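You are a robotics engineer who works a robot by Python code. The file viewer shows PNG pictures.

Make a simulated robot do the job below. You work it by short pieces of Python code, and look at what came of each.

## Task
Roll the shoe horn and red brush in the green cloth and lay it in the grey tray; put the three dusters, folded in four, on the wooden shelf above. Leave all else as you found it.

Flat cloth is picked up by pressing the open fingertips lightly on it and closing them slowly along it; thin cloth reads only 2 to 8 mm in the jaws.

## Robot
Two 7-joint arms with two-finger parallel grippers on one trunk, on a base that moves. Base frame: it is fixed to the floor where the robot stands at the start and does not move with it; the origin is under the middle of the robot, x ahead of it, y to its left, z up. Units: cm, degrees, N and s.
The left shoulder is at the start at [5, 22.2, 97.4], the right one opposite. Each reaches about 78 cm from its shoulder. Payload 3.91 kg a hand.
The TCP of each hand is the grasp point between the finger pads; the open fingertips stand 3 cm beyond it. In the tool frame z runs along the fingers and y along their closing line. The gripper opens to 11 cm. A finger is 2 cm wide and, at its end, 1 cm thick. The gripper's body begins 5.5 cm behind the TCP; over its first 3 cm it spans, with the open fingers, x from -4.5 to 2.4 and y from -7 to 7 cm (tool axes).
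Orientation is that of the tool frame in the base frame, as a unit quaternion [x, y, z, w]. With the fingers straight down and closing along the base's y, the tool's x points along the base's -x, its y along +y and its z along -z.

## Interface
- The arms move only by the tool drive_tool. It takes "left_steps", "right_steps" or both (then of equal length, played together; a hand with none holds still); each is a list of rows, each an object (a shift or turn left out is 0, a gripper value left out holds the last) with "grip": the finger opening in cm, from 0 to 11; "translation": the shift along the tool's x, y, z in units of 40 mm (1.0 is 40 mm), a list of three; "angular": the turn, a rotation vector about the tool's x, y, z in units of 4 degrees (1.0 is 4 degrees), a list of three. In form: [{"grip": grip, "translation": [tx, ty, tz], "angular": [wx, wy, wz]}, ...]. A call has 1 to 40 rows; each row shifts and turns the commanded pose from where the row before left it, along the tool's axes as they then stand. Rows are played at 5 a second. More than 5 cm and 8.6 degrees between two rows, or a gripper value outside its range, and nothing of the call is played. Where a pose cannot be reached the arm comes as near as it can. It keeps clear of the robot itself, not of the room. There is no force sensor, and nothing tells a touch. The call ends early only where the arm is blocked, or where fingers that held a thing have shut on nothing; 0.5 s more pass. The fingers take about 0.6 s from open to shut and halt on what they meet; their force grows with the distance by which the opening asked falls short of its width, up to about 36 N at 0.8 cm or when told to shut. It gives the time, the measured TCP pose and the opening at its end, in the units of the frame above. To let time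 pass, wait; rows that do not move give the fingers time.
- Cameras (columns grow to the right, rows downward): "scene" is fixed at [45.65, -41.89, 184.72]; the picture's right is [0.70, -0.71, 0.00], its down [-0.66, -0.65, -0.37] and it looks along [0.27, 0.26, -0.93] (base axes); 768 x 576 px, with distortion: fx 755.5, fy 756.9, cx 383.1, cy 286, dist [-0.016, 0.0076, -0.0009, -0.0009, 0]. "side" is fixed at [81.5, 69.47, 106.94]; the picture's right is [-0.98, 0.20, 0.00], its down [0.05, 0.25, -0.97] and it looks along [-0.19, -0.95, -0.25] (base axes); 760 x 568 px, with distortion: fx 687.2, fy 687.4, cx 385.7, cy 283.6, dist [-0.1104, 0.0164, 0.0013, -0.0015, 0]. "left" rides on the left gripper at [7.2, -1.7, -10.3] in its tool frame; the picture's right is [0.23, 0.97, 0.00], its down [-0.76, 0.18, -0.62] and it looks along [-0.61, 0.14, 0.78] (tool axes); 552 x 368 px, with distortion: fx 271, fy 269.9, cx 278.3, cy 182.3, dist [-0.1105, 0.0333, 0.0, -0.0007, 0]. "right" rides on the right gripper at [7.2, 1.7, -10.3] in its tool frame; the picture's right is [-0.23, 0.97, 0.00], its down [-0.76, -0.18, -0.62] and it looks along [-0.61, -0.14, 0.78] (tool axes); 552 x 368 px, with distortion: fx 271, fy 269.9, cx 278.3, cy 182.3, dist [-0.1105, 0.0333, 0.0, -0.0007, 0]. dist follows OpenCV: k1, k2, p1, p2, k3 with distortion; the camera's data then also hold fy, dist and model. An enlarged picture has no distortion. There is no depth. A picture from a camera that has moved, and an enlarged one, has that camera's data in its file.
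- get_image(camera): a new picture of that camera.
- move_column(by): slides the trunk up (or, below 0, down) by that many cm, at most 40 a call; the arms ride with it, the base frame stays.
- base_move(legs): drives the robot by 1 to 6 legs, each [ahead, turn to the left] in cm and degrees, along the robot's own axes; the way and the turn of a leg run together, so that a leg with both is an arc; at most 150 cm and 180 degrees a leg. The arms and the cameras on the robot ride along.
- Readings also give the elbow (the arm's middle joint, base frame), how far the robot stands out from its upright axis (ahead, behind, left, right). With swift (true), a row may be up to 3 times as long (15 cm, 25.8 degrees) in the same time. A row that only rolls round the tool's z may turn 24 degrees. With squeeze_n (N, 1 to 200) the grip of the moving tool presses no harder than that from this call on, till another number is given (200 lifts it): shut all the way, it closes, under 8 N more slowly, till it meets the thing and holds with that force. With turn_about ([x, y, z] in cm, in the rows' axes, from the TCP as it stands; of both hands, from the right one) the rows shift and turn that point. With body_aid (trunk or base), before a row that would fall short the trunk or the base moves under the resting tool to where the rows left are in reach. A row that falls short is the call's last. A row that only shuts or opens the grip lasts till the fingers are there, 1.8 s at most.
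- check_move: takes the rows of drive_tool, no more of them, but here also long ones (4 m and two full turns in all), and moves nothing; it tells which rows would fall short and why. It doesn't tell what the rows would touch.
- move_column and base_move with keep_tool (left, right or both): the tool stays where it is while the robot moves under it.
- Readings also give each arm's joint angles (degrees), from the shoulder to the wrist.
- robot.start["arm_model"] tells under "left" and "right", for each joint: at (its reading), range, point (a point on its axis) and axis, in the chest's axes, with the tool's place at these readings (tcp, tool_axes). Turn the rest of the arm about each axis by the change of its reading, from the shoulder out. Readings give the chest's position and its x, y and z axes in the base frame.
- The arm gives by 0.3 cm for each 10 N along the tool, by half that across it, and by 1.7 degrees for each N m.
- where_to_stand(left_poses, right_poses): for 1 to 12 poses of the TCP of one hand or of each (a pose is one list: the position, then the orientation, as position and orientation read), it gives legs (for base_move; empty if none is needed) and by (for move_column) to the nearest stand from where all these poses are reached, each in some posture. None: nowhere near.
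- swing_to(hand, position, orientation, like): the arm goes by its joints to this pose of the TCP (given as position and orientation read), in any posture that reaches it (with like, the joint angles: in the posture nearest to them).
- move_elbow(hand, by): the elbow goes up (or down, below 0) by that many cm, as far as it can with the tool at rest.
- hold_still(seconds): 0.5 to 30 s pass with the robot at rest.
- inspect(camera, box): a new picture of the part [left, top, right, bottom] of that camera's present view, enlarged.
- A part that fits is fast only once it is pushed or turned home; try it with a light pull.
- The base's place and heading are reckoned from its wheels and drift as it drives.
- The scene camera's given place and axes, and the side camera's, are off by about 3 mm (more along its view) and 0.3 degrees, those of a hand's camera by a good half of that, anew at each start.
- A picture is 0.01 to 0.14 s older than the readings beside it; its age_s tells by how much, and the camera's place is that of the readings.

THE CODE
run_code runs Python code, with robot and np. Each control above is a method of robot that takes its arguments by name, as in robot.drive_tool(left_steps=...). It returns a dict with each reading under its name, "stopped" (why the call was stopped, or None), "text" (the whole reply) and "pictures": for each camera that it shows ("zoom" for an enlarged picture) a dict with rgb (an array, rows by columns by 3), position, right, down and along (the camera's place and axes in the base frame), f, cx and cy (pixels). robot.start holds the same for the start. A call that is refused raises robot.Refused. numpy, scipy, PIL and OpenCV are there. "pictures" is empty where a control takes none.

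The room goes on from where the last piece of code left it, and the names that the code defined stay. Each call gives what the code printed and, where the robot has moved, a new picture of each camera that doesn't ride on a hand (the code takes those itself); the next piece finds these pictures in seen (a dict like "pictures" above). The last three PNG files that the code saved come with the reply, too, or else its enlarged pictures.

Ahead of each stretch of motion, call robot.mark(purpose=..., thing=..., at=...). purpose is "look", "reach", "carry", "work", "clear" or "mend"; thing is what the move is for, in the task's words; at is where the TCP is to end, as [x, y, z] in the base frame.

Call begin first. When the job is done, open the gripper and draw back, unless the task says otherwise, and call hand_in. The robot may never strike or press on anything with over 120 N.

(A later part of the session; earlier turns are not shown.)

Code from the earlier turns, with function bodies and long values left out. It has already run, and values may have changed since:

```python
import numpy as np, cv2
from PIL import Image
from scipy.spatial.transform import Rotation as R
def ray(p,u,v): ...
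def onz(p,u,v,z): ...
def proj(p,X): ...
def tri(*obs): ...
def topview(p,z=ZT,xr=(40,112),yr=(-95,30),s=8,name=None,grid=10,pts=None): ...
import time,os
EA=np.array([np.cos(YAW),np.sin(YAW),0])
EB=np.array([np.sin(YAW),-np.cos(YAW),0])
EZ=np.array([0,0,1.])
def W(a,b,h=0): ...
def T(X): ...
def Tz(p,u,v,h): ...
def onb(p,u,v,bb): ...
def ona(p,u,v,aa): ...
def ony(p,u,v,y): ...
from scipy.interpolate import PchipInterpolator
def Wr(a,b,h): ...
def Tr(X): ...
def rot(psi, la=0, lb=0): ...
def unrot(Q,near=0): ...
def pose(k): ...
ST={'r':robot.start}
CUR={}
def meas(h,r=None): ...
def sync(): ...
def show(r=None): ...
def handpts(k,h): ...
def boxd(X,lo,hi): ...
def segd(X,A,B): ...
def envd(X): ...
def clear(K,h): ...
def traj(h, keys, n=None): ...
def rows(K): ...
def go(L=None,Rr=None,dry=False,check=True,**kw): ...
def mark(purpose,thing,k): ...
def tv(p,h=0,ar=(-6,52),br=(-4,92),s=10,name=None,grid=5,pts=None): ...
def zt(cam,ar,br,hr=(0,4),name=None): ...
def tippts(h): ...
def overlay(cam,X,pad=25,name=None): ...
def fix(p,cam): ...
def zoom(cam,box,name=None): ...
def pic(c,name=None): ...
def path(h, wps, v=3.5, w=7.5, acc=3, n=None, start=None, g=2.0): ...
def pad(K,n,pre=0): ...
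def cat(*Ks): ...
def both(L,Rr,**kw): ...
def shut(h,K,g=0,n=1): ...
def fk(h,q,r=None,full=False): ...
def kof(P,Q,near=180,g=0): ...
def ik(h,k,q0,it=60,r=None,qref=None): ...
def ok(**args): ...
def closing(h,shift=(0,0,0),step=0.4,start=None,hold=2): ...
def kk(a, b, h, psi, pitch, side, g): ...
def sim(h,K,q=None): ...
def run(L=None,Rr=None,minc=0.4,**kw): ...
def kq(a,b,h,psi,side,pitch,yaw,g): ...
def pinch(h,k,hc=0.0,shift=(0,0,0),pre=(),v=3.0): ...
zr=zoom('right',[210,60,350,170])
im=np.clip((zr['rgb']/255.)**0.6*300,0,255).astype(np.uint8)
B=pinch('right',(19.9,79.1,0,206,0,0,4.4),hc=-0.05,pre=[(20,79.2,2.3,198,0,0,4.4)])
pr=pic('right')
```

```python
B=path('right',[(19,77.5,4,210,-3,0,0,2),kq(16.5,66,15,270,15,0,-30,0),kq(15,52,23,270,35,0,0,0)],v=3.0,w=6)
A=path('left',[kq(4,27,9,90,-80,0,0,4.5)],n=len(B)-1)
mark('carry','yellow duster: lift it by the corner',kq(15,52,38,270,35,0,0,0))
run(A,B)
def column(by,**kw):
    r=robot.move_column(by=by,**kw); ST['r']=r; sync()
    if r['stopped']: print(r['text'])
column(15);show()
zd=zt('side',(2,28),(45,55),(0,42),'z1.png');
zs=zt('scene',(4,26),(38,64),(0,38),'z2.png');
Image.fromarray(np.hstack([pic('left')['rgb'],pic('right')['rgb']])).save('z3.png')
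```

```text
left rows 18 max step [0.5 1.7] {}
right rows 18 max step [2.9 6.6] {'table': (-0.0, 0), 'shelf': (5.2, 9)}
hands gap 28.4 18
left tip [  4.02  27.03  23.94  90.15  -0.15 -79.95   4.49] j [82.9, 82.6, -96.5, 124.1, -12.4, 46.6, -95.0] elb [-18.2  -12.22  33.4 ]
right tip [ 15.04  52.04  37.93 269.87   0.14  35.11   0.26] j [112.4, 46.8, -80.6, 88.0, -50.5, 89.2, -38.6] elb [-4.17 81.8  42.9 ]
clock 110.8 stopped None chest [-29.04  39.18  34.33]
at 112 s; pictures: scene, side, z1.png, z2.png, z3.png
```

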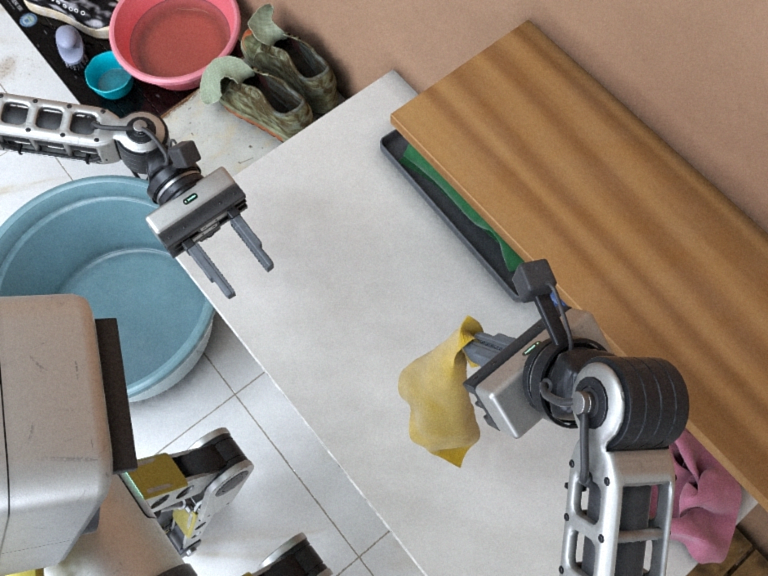

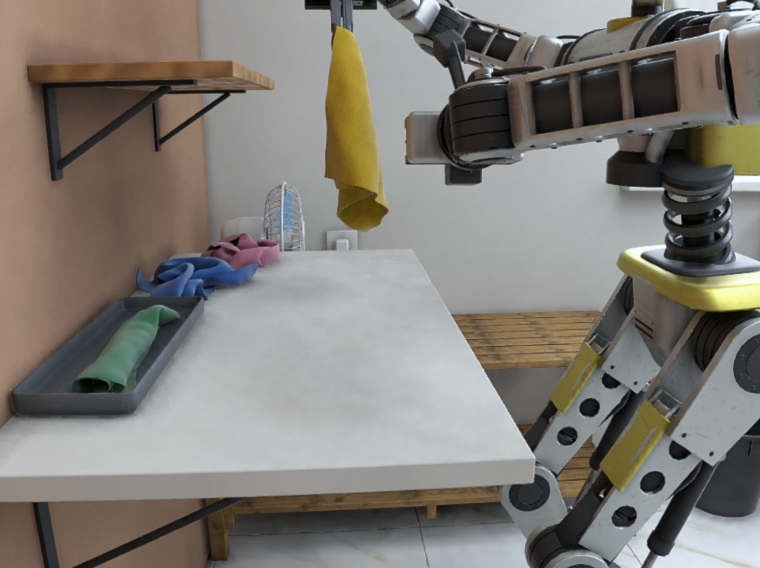

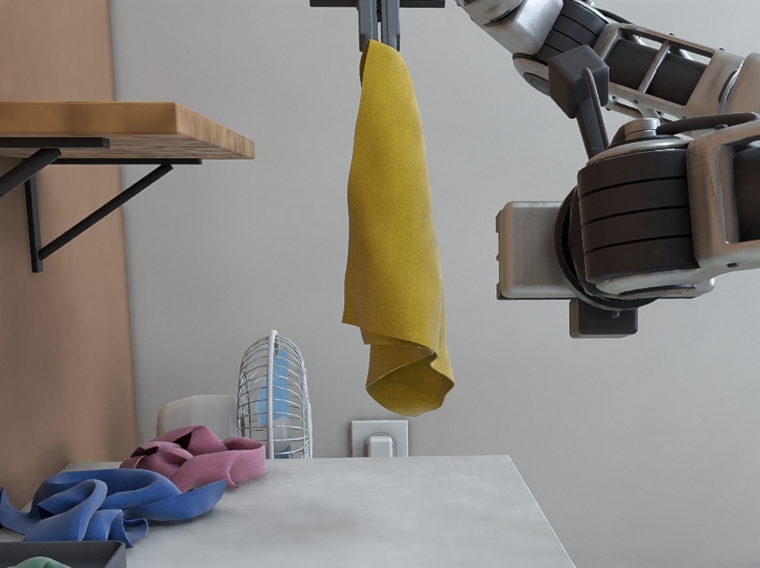

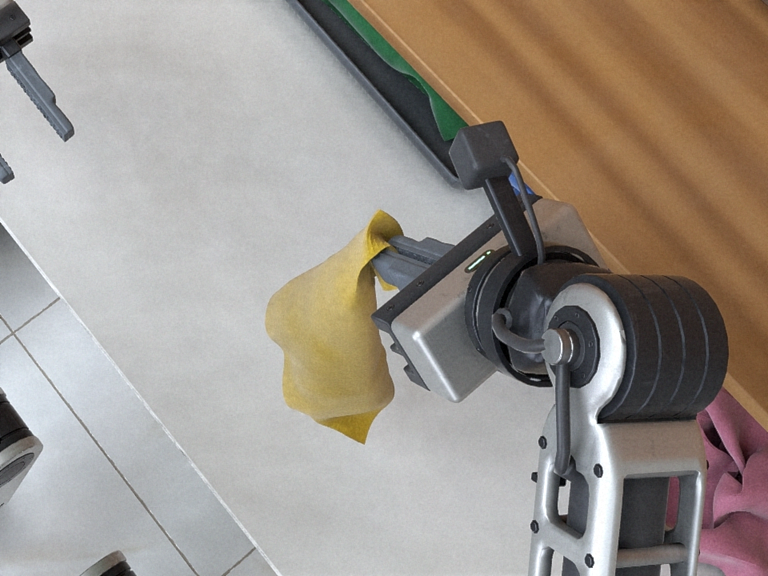

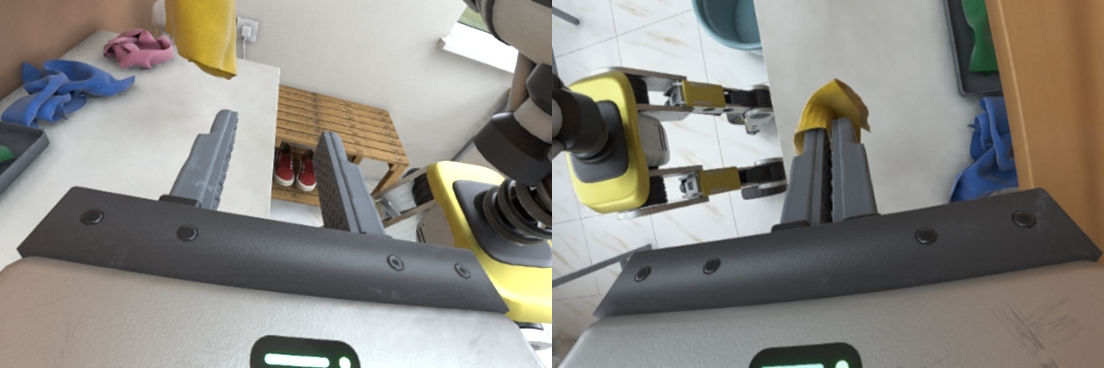

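```python
zd=zoom('side',[295,130,425,240],'z1.png')
zl=zoom('left',[140,0,280,100],'z2.png')
zr=zoom('right',[215,60,345,170])
zs=zoom('scene',[380,300,520,480])
Image.fromarray(np.hstack([cv2.resize(zr['rgb'],(864,576)),zs['rgb']])).save('z3.png')
print([ (k,v['rgb'].shape) for k,v in dict(zd=zd,zl=zl,zr=zr,zs=zs).items()])
```

```text
[('zd', (568, 760, 3)), ('zl', (372, 552, 3)), ('zr', (372, 552, 3)), ('zs', (576, 768, 3))]
at 114 s; pictures: z1.png, z2.png, z3.png
```

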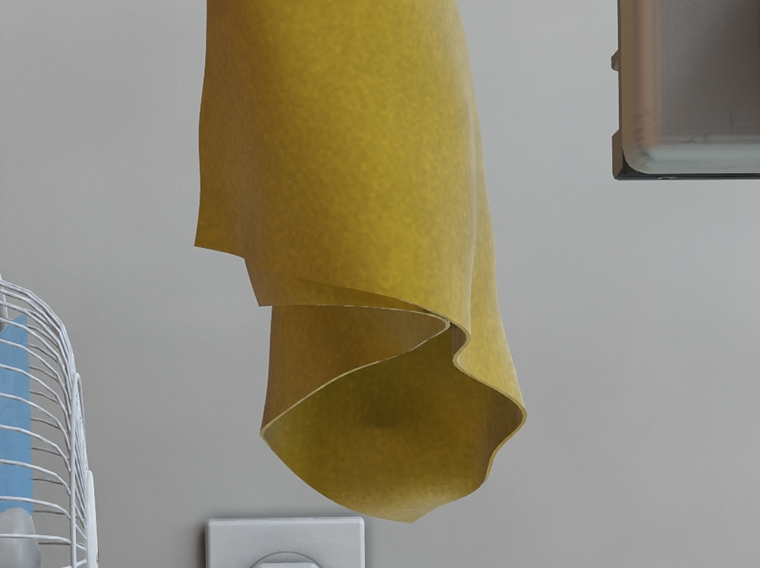

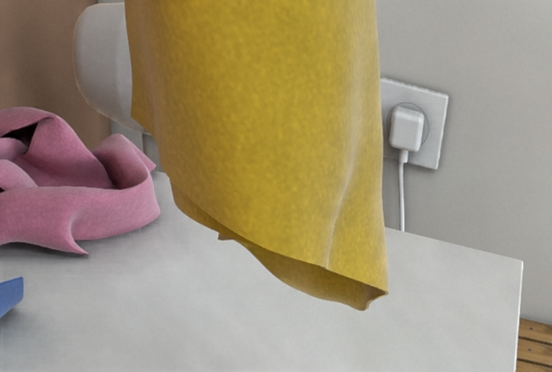

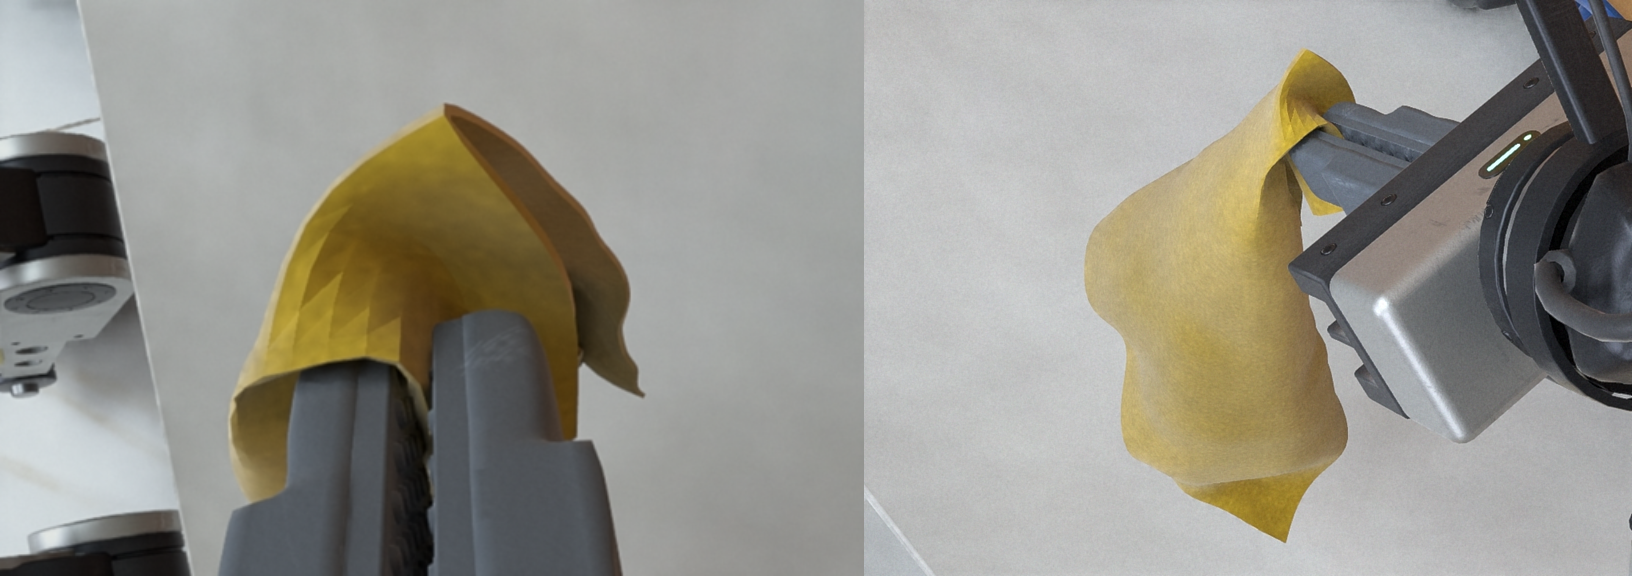

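```python
def TT(*obs):
    X,e=tri(*obs); return T(X),e
print('B',TT((zd,195,246),(zl,146,133),(zr,411.5,256.4)),TT((zd,195,246),(zr,411.5,256.4)),TT((zl,146,133),(zr,411.5,256.4)))
print('D',TT((zd,259,305),(zl,218,239)),TT((zd,259,305),(zr,374,228)))
print('C',TT((zd,413,522),(zs,422,542)),TT((zd,413,522),(zl,365,310)))
print('hem',TT((zd,465,335),(zl,325,270)),TT((zd,525,412),(zl,388,293)),TT((zd,465,335),(zs,222,275)),TT((zd,525,412),(zs,262,440)))
print('top',TT((zs,440,50),(zr,284,66)),TT((zd,199,130),(zr,402,192)))
```

```text
B (array([17.98, 50.65, 18.57]), [0.18, 0.23, 0.09]) (array([18.06, 50.66, 18.72]), [0.0, 0.0]) (array([17.95, 50.66, 18.39]), [0.13, 0.13])
D (array([15.49, 48.56, 16.7 ]), [0.97, 0.97]) (array([16.58, 49.11, 17.2 ]), [0.3, 0.3])
C (array([11.43, 58.4 ,  9.19]), [0.0, 0.0]) (array([10.72, 59.55,  8.71]), [0.69, 0.69])
hem (array([10.51, 47.42, 16.49]), [0.01, 0.01]) (array([ 8.44, 52.19, 13.59]), [0.03, 0.03]) (array([10.72, 46.42, 16.65]), [0.13, 0.13]) (array([ 8.44, 51.84, 13.63]), [0.01, 0.01])
top (array([15.88, 49.61, 40.15]), [0.02, 0.02]) (array([17.93, 48.77, 22.14]), [0.06, 0.06])
at 114 s; pictures: none, as the robot has not moved
```

```python
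B=path('right',[kq(15.5,51,36,270,8,-12,35,0),kq(16,50,36,270,-22,-5,80,0),kq(16,49,37,270,-42,0,115,0)],v=2.5,w=7)
print(sim('right',B)[::4])
mark('work','yellow duster: turn a second corner to the left hand',B[-1])
run(None,B);show()
time.sleep(1.5)
zd=zt('side',(2,28),(45,55),(0,42),'z1.png');
zs=zt('scene',(4,26),(38,64),(0,38),'z2.png');
Image.fromarray(np.hstack([pic('left')['rgb'],pic('right')['rgb']])).save('z3.png')
```

```text
[[ 112.39   46.92  -80.56   88.15  -50.49   89.07  -38.56    0.     -4.15
    81.86   42.93   15.09   64.7    55.92]
 [ 114.16   42.11  -81.52   87.92  -56.74   93.77  -49.02    0.     -2.91
    79.96   44.18   14.85   60.99   56.75]
 [ 116.14   36.42  -82.35   89.52  -65.45   98.45  -67.21    0.     -1.7
    77.55   45.64   13.49   55.96   57.33]
 [ 118.27   33.25  -82.84   94.89  -74.88   99.96  -85.94    0.     -1.37
    76.13   46.86   10.48   51.96   57.28]
 [ 119.18   33.93  -82.69  103.65  -83.59   97.42 -103.64    0.     -1.73
    76.44   47.13    6.81   50.33   56.01]
 [ 116.74   41.64  -79.19  114.14  -89.97   87.25 -121.71    0.     -3.28
    79.78   45.26    3.66   53.29   54.42]]
right rows 23 max step [0.5 7.2] {}
left tip [  4.01  27.02  23.99  90.05  -0.08 -79.89   4.49] j [82.9, 82.6, -96.4, 124.1, -12.4, 46.6, -95.1] elb [-18.2  -12.22  33.4 ]
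right tip [ 16.02  49.    37.11 385.36 -38.06  17.81   0.26] j [113.7, 46.0, -76.3, 118.4, -92.8, 81.5, -129.1] elb [-4.2 81.5 43.7]
clock 119.4 stopped None chest [-29.05  39.18  34.38]
at 122 s; pictures: scene, side, z1.png, z2.png, z3.png
```

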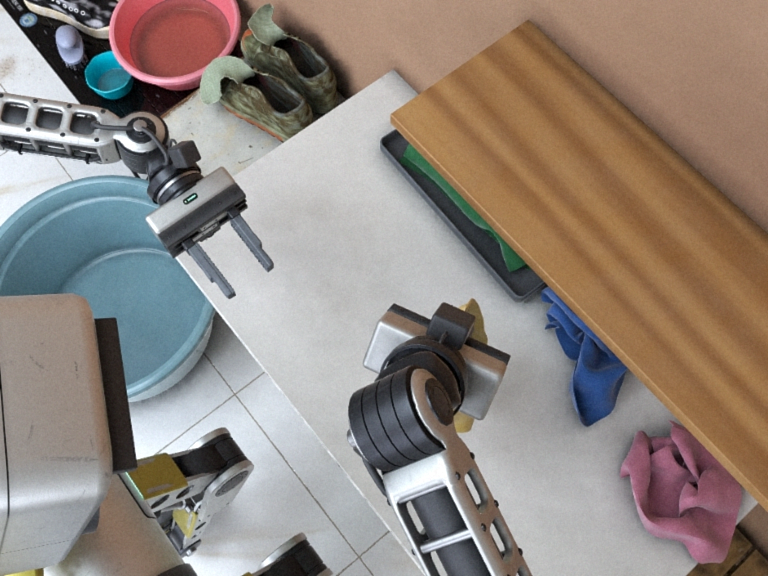

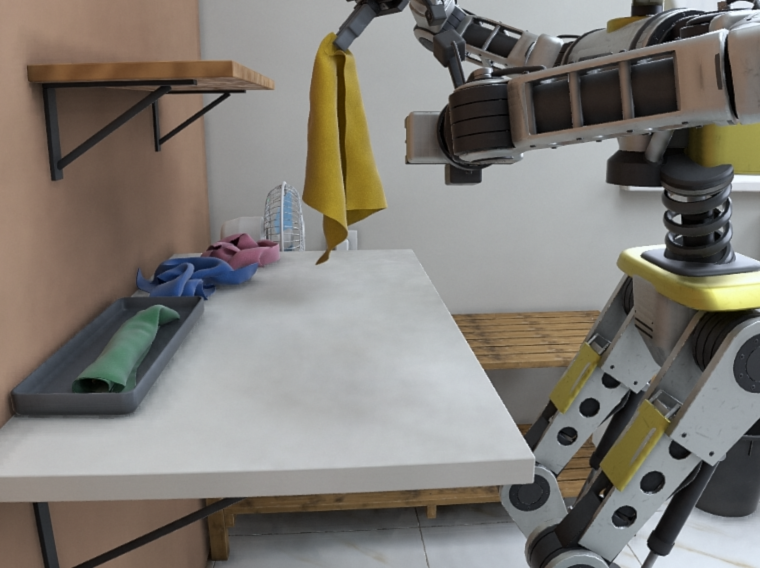

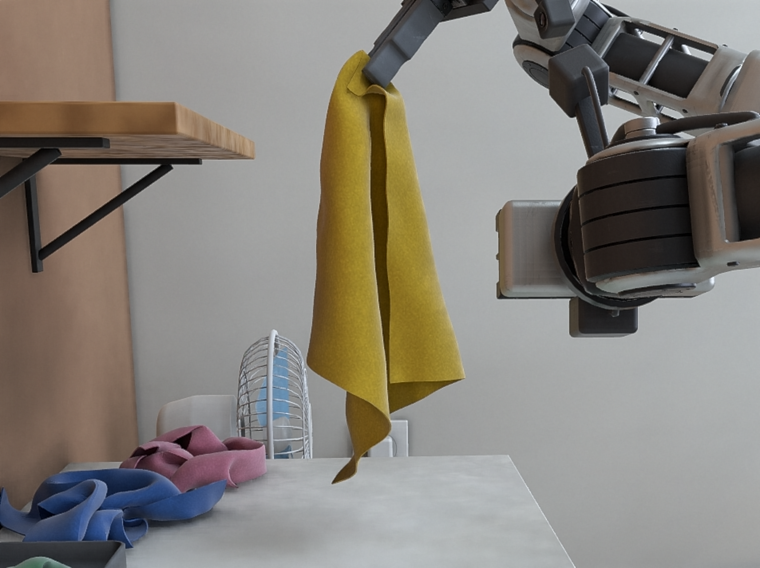

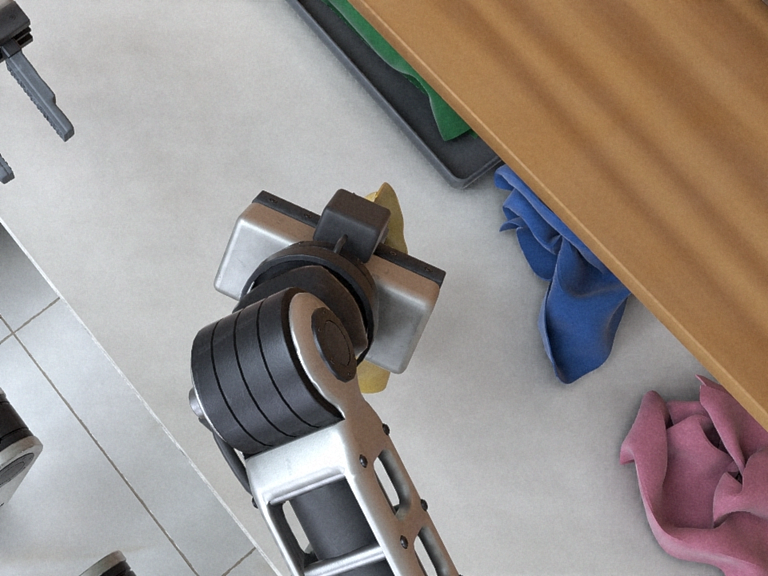

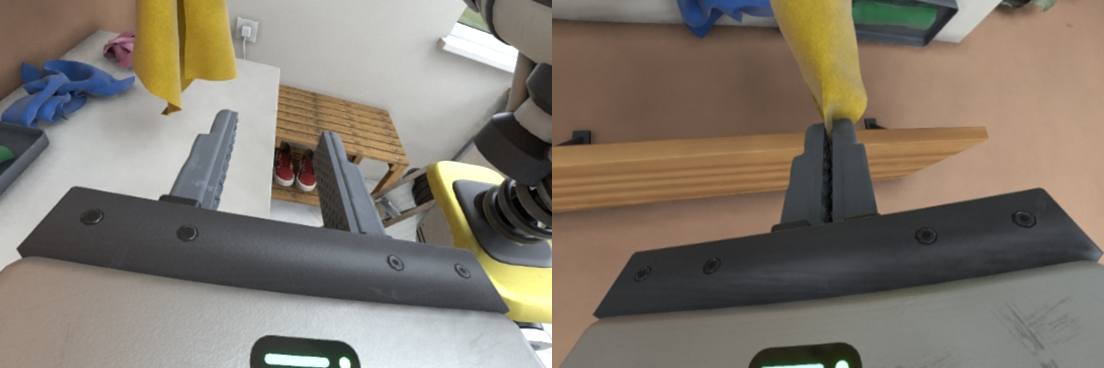

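```python
show()
zd=zoom('side',[280,150,420,275],'z1.png')
zl=zoom('left',[115,0,265,125],'z2.png')
zs=zoom('scene',[400,280,540,460],'z3.png')
```

```text
left tip [  4.01  27.02  23.99  90.05  -0.08 -79.89   4.49] j [82.9, 82.6, -96.4, 124.1, -12.4, 46.6, -95.1] elb [-18.2  -12.22  33.4 ]
right tip [ 16.02  49.    37.11 385.36 -38.06  17.81   0.26] j [113.7, 46.0, -76.3, 118.4, -92.8, 81.5, -129.1] elb [-4.2 81.5 43.7]
clock 119.4 stopped None chest [-29.05  39.18  34.38]
at 122 s; pictures: z1.png, z2.png, z3.png
```

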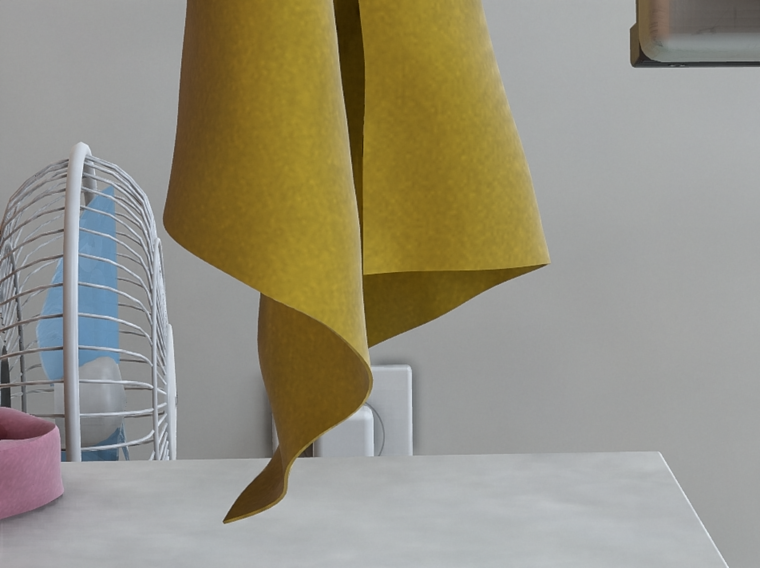

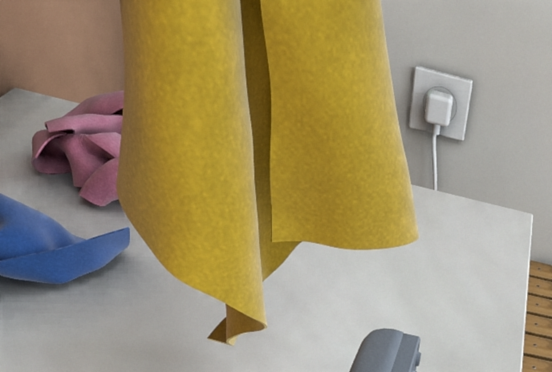

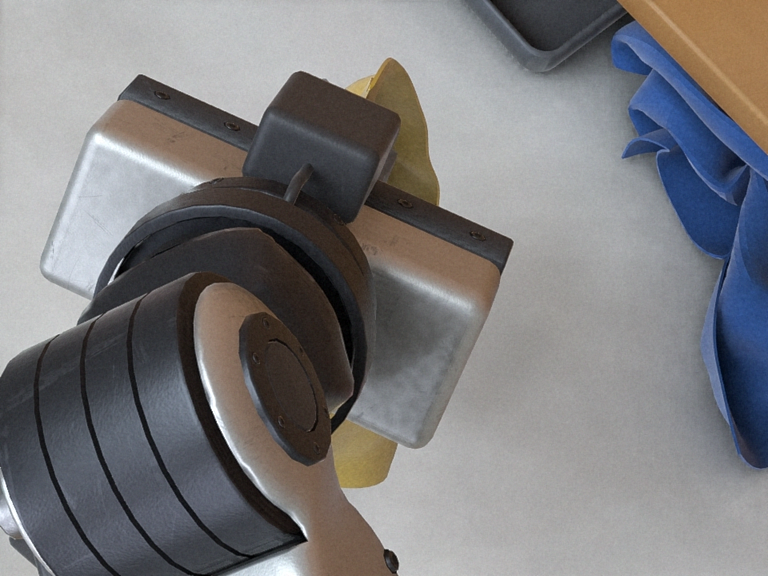

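```python
print('P',TT((zd,363,275),(zl,272,241)))
print('F',TT((zd,549,264),(zl,416,238)))
print('bulge',TT((zd,372,380),(zl,266,326)))
print('C',TT((zd,224,522),(zl,208,338)))
print('far',TT((zd,165,220),(zl,121,200)))
def curve3(p1,pts1,p2,poly2):
    # for each point in picture 1, the place on a polyline in picture 2 that fits best
    poly2=np.array(poly2,float); d=np.vstack([np.linspace(poly2[i],poly2[i+1],25) for i in range(len(poly2)-1)])
    for q in pts1:
        rs=[tri((p1,*q),(p2,*u)) for u in d]; i=int(np.argmin([r[1][0] for r in rs])); print(q,d[i].round(),T(rs[i][0]),rs[i][1][0])
print('near hem');curve3(zl,[(300,242),(350,250),(395,247)],zd,[(363,275),(420,271),(480,270),(549,264)])
print('edge');curve3(zd,[(364,150),(364,50)],zl,[(272,241),(270,160),(268,80),(262,0)])
print('far hem');curve3(zd,[(200,258),(262,292),(330,328)],zl,[(121,200),(150,248),(175,276),(225,303),(266,324)])
print('lobe side');curve3(zd,[(358,250),(350,130)],zl,[(262,290),(258,220),(250,130),(243,40)])
print(proj(zs,W(10,52,14)), Tz(zs,375,485,14),Tz(zs,390,58,38),Tz(zs,438,200,15))
```

```text
P (array([15.03, 47.3 , 14.36]), [0.11, 0.11])
F (array([ 8.73, 51.36, 14.03]), [0.11, 0.11])
bulge (array([14.81, 44.82, 11.37]), [0.04, 0.04])
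C (array([19.72, 50.1 ,  5.7 ]), [0.11, 0.11])
far (array([20.91, 45.11, 16.23]), [0.25, 0.25])
near hem
(300, 242) [392. 273.] [14.01 48.11 14.24] 0.01
(350, 250) [462. 270.] [11.68 48.43 14.24] 0.01
(395, 247) [520. 266.] [ 9.7  49.9  14.12] 0.0
edge
(364, 150) [270. 167.] [14.85 46.5  18.34] 0.02
(364, 50) [268.  87.] [14.82 46.59 21.45] 0.01
far hem
(200, 258) [137. 226.] [20.03 44.6  15.3 ] 0.0
(262, 292) [172. 272.] [18.14 43.01 14.46] 0.0
(330, 328) [227. 304.] [16.07 43.32 13.26] 0.01
lobe side
(358, 250) [259. 243.] [15.12 45.33 15.37] 0.02
(350, 130) [252. 152.] [15.33 45.78 19.07] 0.02
[[231.86 479.72]] [14.13 55.62 14.  ] [18.1  48.07 38.  ] [23.37 48.79 15.  ]
at 122 s; pictures: none, as the robot has not moved
```

```python
def vb(v): return v[0]*EA+v[1]*EB+v[2]*EZ
def kz(p,z,x,g,near):
    z=vb(z);z=z/np.linalg.norm(z);x=vb(x);x=x-(x@z)*z;x/=np.linalg.norm(x)
    return (*p,*unrot(R.from_matrix(np.stack([x,np.cross(z,x),z],1)),near),g)
def axes(k):
    M=pose(k)[1].as_matrix(); return [np.array([M[:,i]@EA,M[:,i]@EB,M[2,i]]) for i in range(3)]
def dirs(gam,eps):
    g,e=np.radians([gam,eps]); return np.array([np.cos(e)*np.sin(g),np.cos(e)*np.cos(g),np.sin(e)]),np.array([np.cos(g),-np.sin(g),0])
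z,x=dirs(22,45)
pg=np.array([13.9,49.2,25.7])
kpre=kz(pg-6*z,z,x,3.6,150);print(kpre)
A=path('left',[kpre],v=2.5,w=7)
k=CUR['right'].copy();k[2]=47;B=path('right',[tuple(k)],n=len(A)-1)
print(sim('left',A)[::3]);print(sim('right',B)[-1]);go(A,B,dry=True);
```

```text
(np.float64(12.3106788251105), np.float64(45.26629205417486), np.float64(21.457359312880715), np.float64(201.99999999999997), np.float64(-50.571890111148114), np.float64(-125.16982036651628), 3.6)
[[  82.79   82.57  -96.46  124.1   -12.27   46.55  -95.24    0.    -18.18
   -12.26   33.43    3.97    5.37   27.77]
 [  80.24   80.76  -97.3   125.05   -6.18   41.25  -96.12    0.    -17.33
   -12.07   32.99    3.59    6.64   26.18]
 [  72.6    75.36  -96.4   125.53   10.88   33.86 -103.29    0.    -14.98
   -11.29   31.35    3.07    9.55   22.79]
 [  62.15   67.74  -91.78  123.69   29.15   32.08 -112.35    0.    -12.35
    -9.78   28.2     2.93   13.     19.2 ]
 [  53.5    58.27  -87.85  119.18   41.81   35.26 -116.04    0.     -9.94
    -7.25   24.12    3.22   16.97   15.54]
 [  48.62   47.64  -86.8   111.91   48.27   42.21 -112.74    0.02   -7.72
    -3.63   20.24    3.93   21.45   11.94]
 [  46.58   36.27  -87.6   101.69   50.63   51.89 -103.48    0.     -5.61
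     1.02   17.14    5.14   26.39    8.53]
 [  46.     26.92  -88.56   91.64   51.06   60.69  -93.39    0.     -4.19
     5.33   15.36    6.38   30.54    6.07]]
[ 123.16   39.19  -71.67  102.11  -83.92   90.48 -136.23    0.     -4.19
   78.81   48.18    2.66   55.22   63.35]
left rows 22 max step [1.2 5.7] {'table': (0.6, 22)}
right rows 22 max step [0.5 0. ] {}
hands gap 21.7 14
every row is in reach
at 122 s; pictures: scene, side
```

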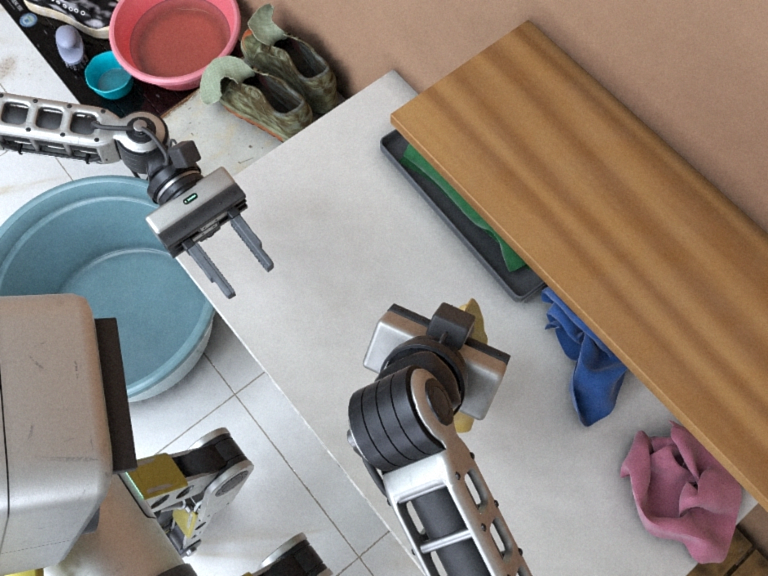

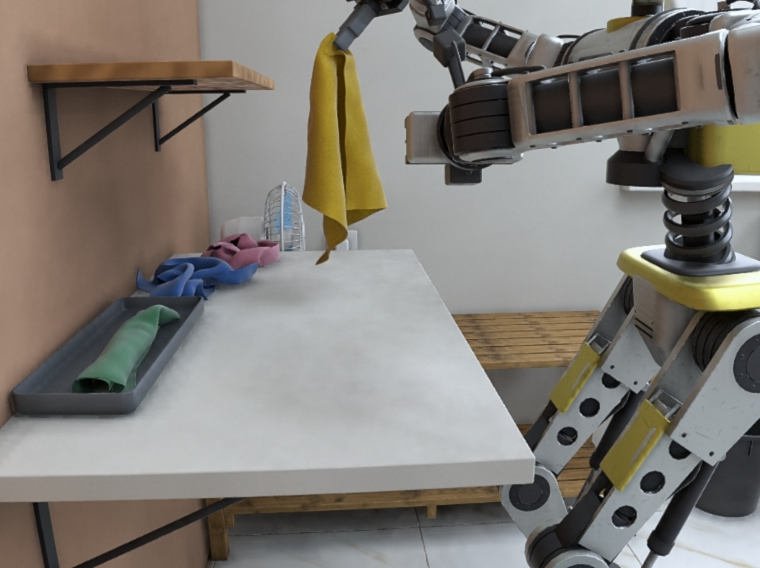

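```python
z,x=dirs(22,42)
pg=np.array([13.9,49.2,27.7])
kpre=kz(pg-6*z,z,x,3.6,150)
A=path('left',[kpre],v=2.5,w=7)
k=CUR['right'].copy();k[2]=49;B=path('right',[tuple(k)],n=len(A)-7);B=pad(B,len(A)-1)
mark('reach','yellow duster: second corner',kz(pg,z,x,3.6,150))
run(A,B);show()
time.sleep(1)
zd=zt('side',(6,24),(45,52),(16,34),'z1.png');
pl=pic('left','z2.png')
```

```text
left rows 22 max step [1.1 5.6] {'table': (3.7, 22)}
right rows 22 max step [0.9 0. ] {}
hands gap 23.3 22
left tip [  12.2    45.06   23.73  202.04  -49.47 -122.37    3.59] j [46.2, 29.8, -85.4, 98.0, 52.4, 53.5, -93.6] elb [-4.48  3.93 16.  ]
right tip [ 15.95  49.    49.1  385.36 -38.06  17.81   0.26] j [125.3, 37.6, -71.4, 98.2, -82.6, 92.1, -138.2] elb [-4.39 78.1  49.3 ]
clock 126.7 stopped None chest [-29.05  39.19  34.46]
at 127 s; pictures: scene, side, z1.png, z2.png
```

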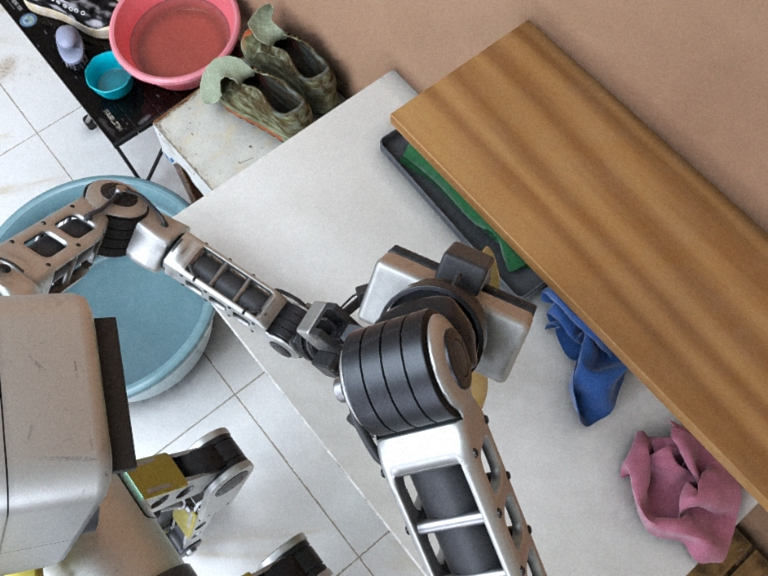

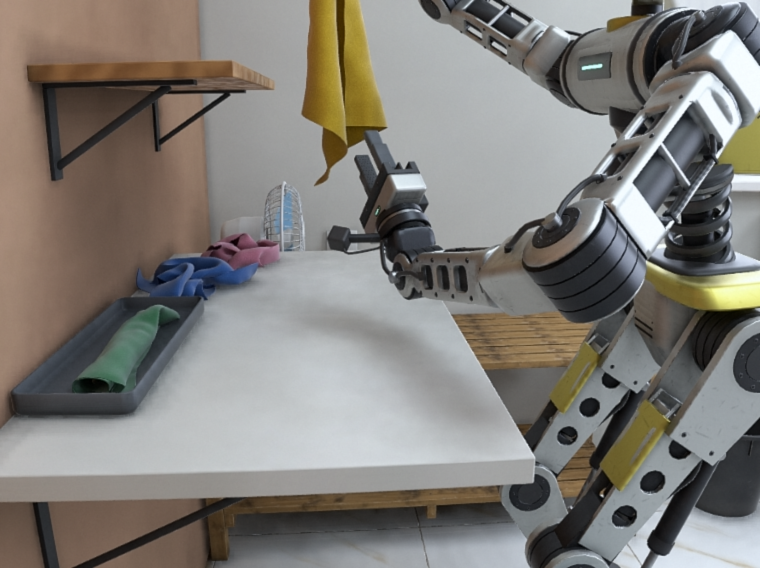

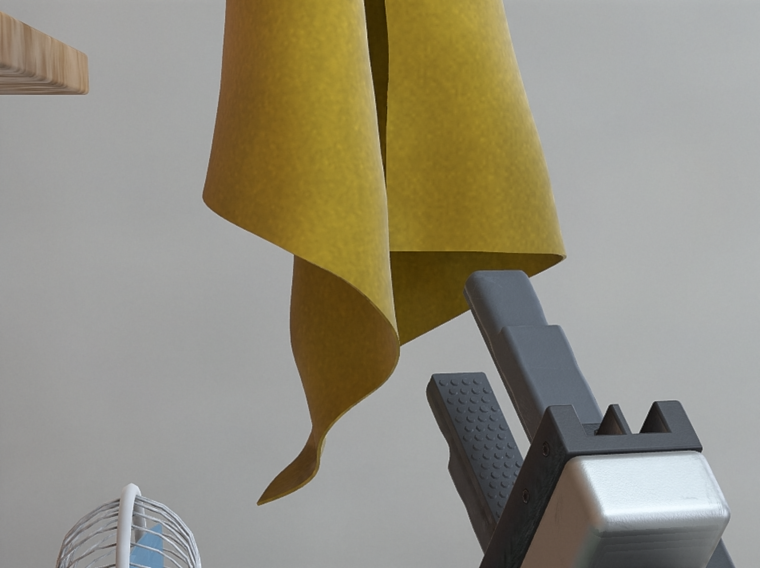

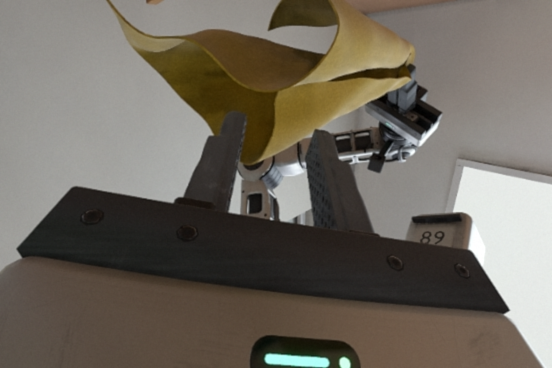

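```python
P,e=TT((zd,389,251),(pl,277,92));print(P,e)
assert max(e)<0.5
yv=np.cross(z,x); yv=yv*np.sign(yv[2])      # towards the upper finger
hem=P+np.array([-1.2,0.75,0])                # on the hem, 1.4 cm from the corner
w=3.6
up=hem+np.array([0.1,0.3,2.5])               # where the upper pad's tip meets the flap
c0=up-yv*w/2; c1=up-yv*0.6+0.2*z
print(c0,c1)
A=path('left',[kz(c0-2.5*z,z,x,w,200)+(1.5,),kz(c0,z,x,w,200)+(1.0,)],acc=2)
A=cat(A,closing('left',c1-c0,start=A[-1],step=0.7,hold=2))
run(A,None);show()
zd=zt('side',(6,24),(45,52),(16,34),'z1.png');
pl=pic('left','z2.png')
```

```text
[14.68 47.48 26.24] [0.2, 0.2]
[14.04 49.65 27.4 ] [13.79 49.04 28.43]
left rows 15 max step [1.4 0. ] {'table': (3.7, 0)}
left tip [  13.69   49.02   28.46  201.73  -49.1  -122.42    0.2 ] j [48.7, 23.6, -80.1, 98.3, 56.4, 44.5, -96.2] elb [-2.63  6.94 16.2 ]
right tip [ 15.96  49.01  49.1  385.36 -38.06  17.81   0.26] j [125.3, 37.6, -71.4, 98.2, -82.6, 92.1, -138.2] elb [-4.39 78.1  49.3 ]
clock 129.8 stopped None chest [-29.05  39.19  34.46]
at 130 s; pictures: scene, side, z1.png, z2.png
```

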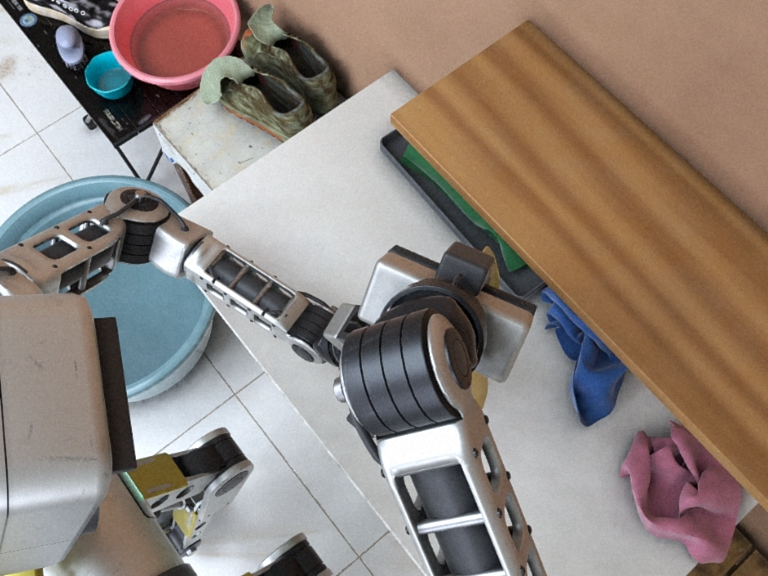

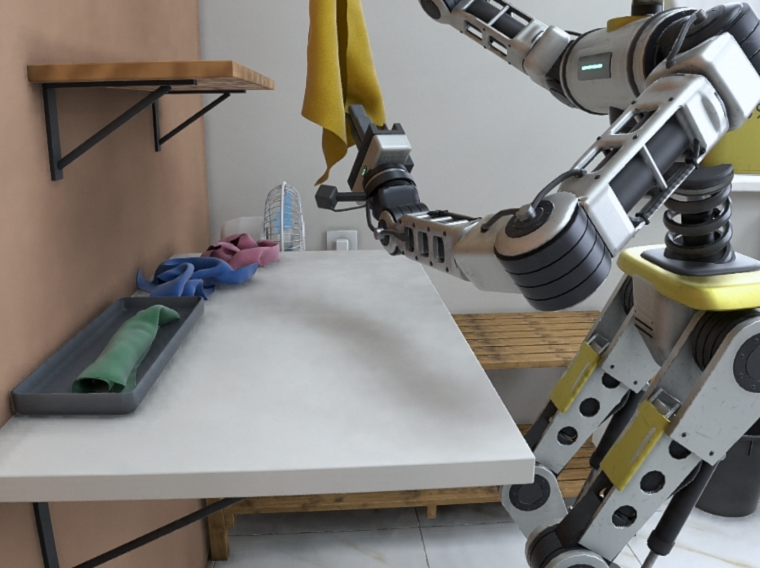

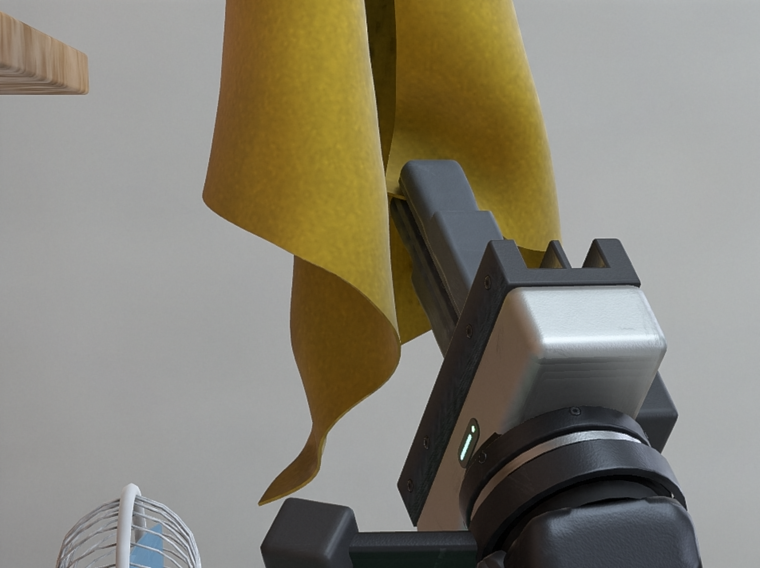

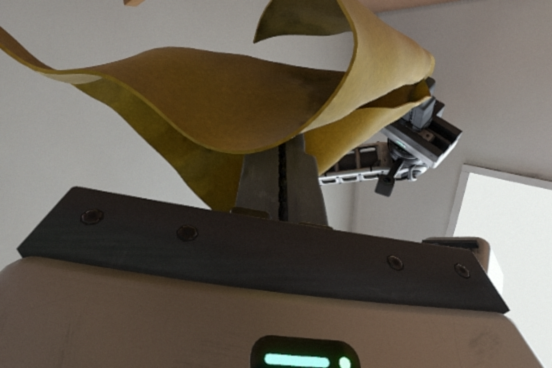

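```python
def slerpk(k0,k1,n):
    from scipy.spatial.transform import Slerp
    s=Slerp([0,1],R.concatenate([pose(k0)[1],pose(k1)[1]])); out=[];near=k0[3]
    for t in np.linspace(0,1,n): u=unrot(s(t),near);near=u[0];out.append(u)
    return np.array(out)
kl0=CUR['left'].copy();kr0=CUR['right'].copy()
kl1=np.array(kq(8,28.6,30,90,-50,0,0,0));kr1=np.array(kq(8,49,26.8,270,12,-10,0,0))
n=7;ol=slerpk(kl0,kl1,n);orr=slerpk(kr0,kr1,n)
d0=kr0[:3]-kl0[:3];d1=kr1[:3]-kl1[:3];m0=(kr0[:3]+kl0[:3])/2;m1=(kr1[:3]+kl1[:3])/2
LW=[];RW=[]
for i,t in enumerate(np.linspace(0,1,n)):
    if i==0: continue
    ang=np.arctan2(d0[1],d0[2])*(1-t)+np.arctan2(d1[1],d1[2])*t; Ld=20.7-1.2*np.sin(np.pi*t)
    d=np.array([d0[0]*(1-t),Ld*np.sin(ang),Ld*np.cos(ang)]);m=m0*(1-t)+m1*t
    LW.append((*(m-d/2),*ol[i],0));RW.append((*(m+d/2),*orr[i],0))
def sync_paths(LW,RW,v=2.5,w=7,acc=3):
    # both hands on one clock: the way points are met at the same time
    VL=np.array([CUR['left']]+[tuple(x) for x in LW],float);VR=np.array([CUR['right']]+[tuple(x) for x in RW],float)
    c=[max(np.linalg.norm(V[i+1,:3]-V[i,:3])/v for V in(VL,VR)) for i in range(len(VL)-1)]
    c2=[max(np.degrees((pose(V[i])[1].inv()*pose(V[i+1])[1]).magnitude())/w for V in(VL,VR)) for i in range(len(VL)-1)]
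    s=np.concatenate([[0],np.cumsum(np.maximum(np.maximum(c,c2),0.3))]);N=int(np.ceil(s[-1]+acc))
    while True:
        t=np.linspace(0,N,N*20+1);Aa=min(acc,N/2);vel=np.minimum(1,np.minimum(t,N-t)/Aa);u=np.concatenate([[0],np.cumsum((vel[1:]+vel[:-1])/2)]);u=(u/u[-1]*s[-1])[::20]
        KL=PchipInterpolator(s,VL)(u);KR=PchipInterpolator(s,VR)(u);m=np.maximum(rows(KL)[1],rows(KR)[1])
        if m[0]<4.9 and m[1]<8.5: return KL,KR
        N+=1
A,B=sync_paths(LW,RW)
print(np.linalg.norm(A[:,:3]-B[:,:3],axis=1)); print(A[-1],B[-1]); print(sim('left',A)[::5])
mark('work','yellow duster: spread it between the hands',B[-1])
run(A,B);show()
time.sleep(1)
zd=zt('side',(0,18),(26,52),(2,32),'z1.png');
zs=zt('scene',(0,18),(24,54),(2,32),'z2.png');
Image.fromarray(np.hstack([pic('left')['rgb'],pic('right')['rgb']])).save('z3.png')
```

```text
[20.69 20.66 20.56 20.43 20.25 20.05 19.88 19.74 19.62 19.55 19.53 19.53
 19.57 19.7  19.84 19.98 20.17 20.36 20.54 20.66 20.7 ]
[  8.    28.58  30.    90.    -0.   -50.     0.  ] [  8.    49.02  26.8  271.05  -9.85  12.06   0.  ]
[[  48.81   23.41  -80.14   97.96   56.33   44.69  -95.97    0.     -2.61
     7.02   16.22    7.66   33.88   13.71]
 [  62.01   38.82  -89.44  101.08   40.52   46.83  -87.25    0.     -2.36
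    -0.06   23.01   11.09   24.53   16.12]
 [  86.23   54.44 -102.54  105.47   13.74   48.23  -74.22    0.     -5.12
    -6.05   32.78   13.5    14.74   25.38]
 [ 111.59   62.67 -111.71  111.32  -15.59   51.62  -60.66    0.     -9.42
    -8.57   39.41   11.76   10.89   36.82]
 [ 127.54   64.53 -114.46  117.44  -35.12   55.57  -51.24    0.    -11.98
    -9.07   42.6     8.     11.72   44.14]]
left rows 20 max step [1.7 7.3] {}
right rows 20 max step [1.7 7. ] {}
hands gap 16.9 20
left tip [  7.95  28.48  30.01  90.05  -0.03 -50.3    0.2 ] j [127.6, 64.9, -114.8, 117.6, -34.9, 55.4, -51.7] elb [-12.12  -9.19  42.6 ]
right tip [  8.05  49.05  26.94 271.02 -10.12  12.07   0.26] j [114.3, 44.9, -88.5, 120.9, -72.7, 82.9, -13.5] elb [-3.65 81.03 43.8 ]
clock 134.6 stopped None chest [-29.06  39.18  34.53]
at 135 s; pictures: scene, side, z1.png, z2.png, z3.png
```

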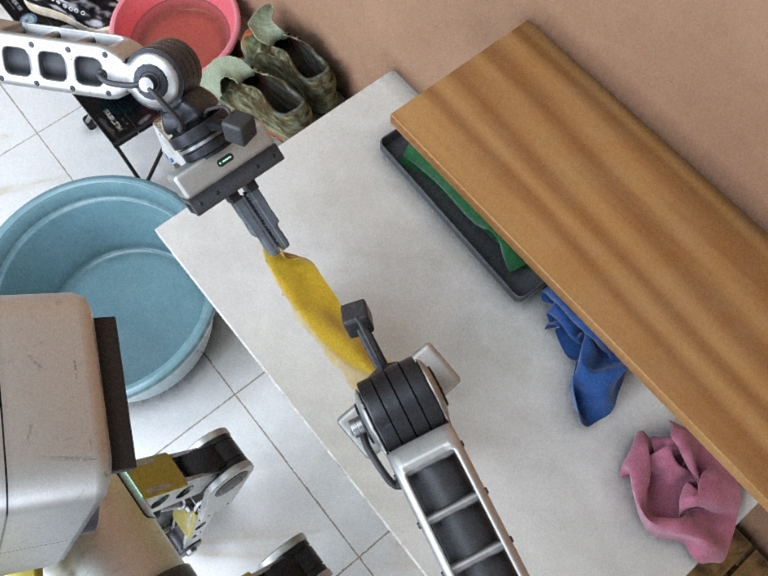

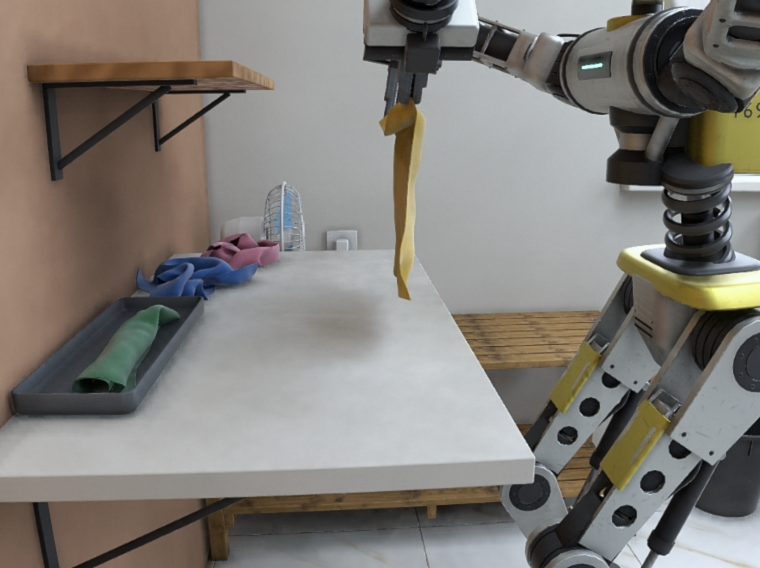

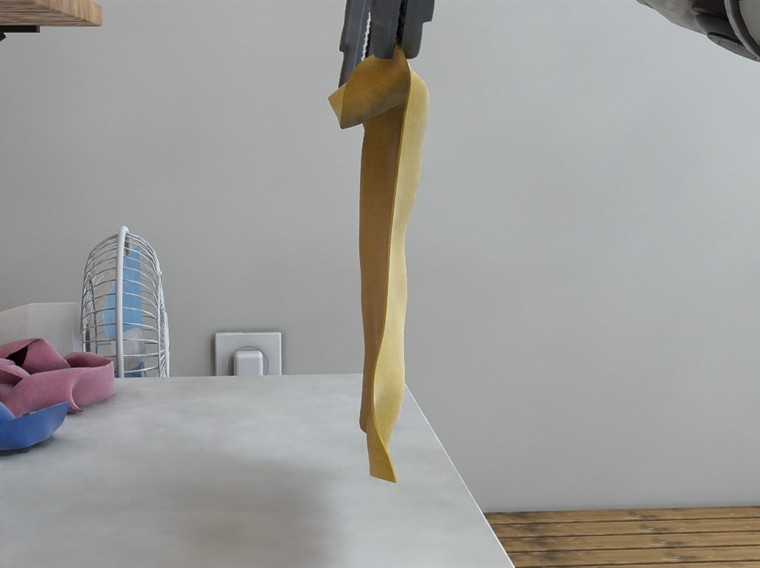

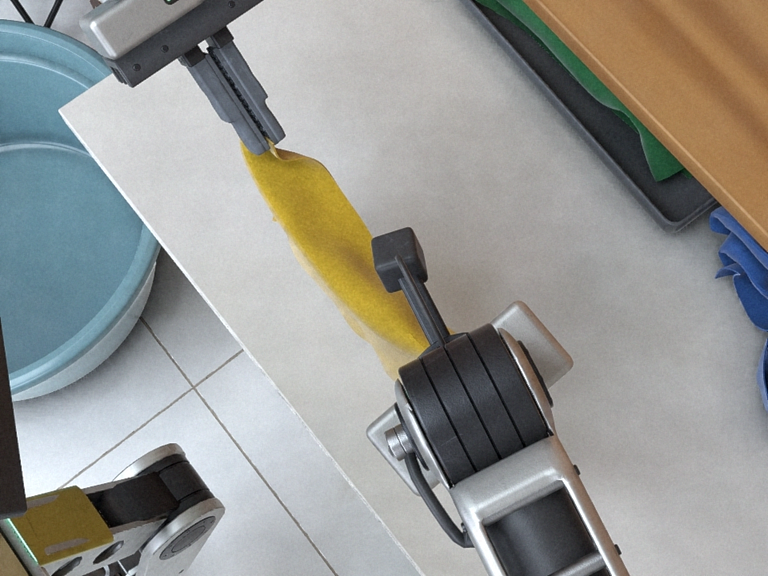

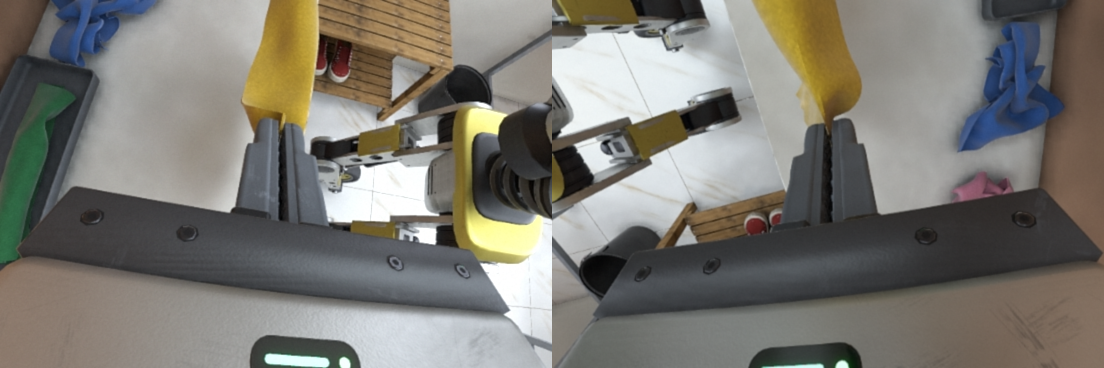

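```python
print(onb(zd,395,482,27.2),onb(zd,362,432,51))
seq=[(8.6,26.3,0),(11.5,22.6,-4),(16.5,18.2,-10),(22,13.8,-16),(27.5,10,-20)]
LW=[kq(a,28.4,h,90,-48,p,0,0) for a,h,p in seq];RW=[kq(a,49.2,h-3.1,270,12,-10+p*0.8,0,0) for a,h,p in seq]
A,B=sync_paths(LW,RW,v=2.0)
mark('work','yellow duster: lay it out flat',B[-1])
run(A,B);show()
zd=zt('side',(4,32),(26,52),(0,12),'z1.png');
zs=zt('scene',(2,32),(22,56),(0,6));tv(zs,0.2,(2,32),(22,56),24,'z2.png',grid=2)
pl=pic('left');pr=pic('right')
Image.fromarray(np.hstack([pl['rgb'],pr['rgb']])).save('z3.png')
```

```text
[ 7.95 27.2   6.4 ] [ 7.52 51.    3.32]
left rows 18 max step [1.9 2. ] {'shelf': (5.7, 15)}
right rows 18 max step [1.9 1.6] {'shelf': (5.4, 18)}
hands gap 16.9 0
left tip [ 27.48  28.46  10.09  81.18 -15.01 -48.99   0.2 ] j [88.8, 43.2, -108.6, 78.6, -36.2, 38.1, -95.8] elb [-1.03 -2.   33.2 ]
right tip [ 27.58  49.2    7.09 272.99 -25.5   12.55   0.26] j [89.3, 33.8, -103.9, 91.7, -109.4, 52.5, -26.9] elb [ 1.66 76.4  33.5 ]
clock 139.3 stopped None chest [-29.04  39.18  34.33]
at 140 s; pictures: scene, side, z1.png, z2.png, z3.png
```

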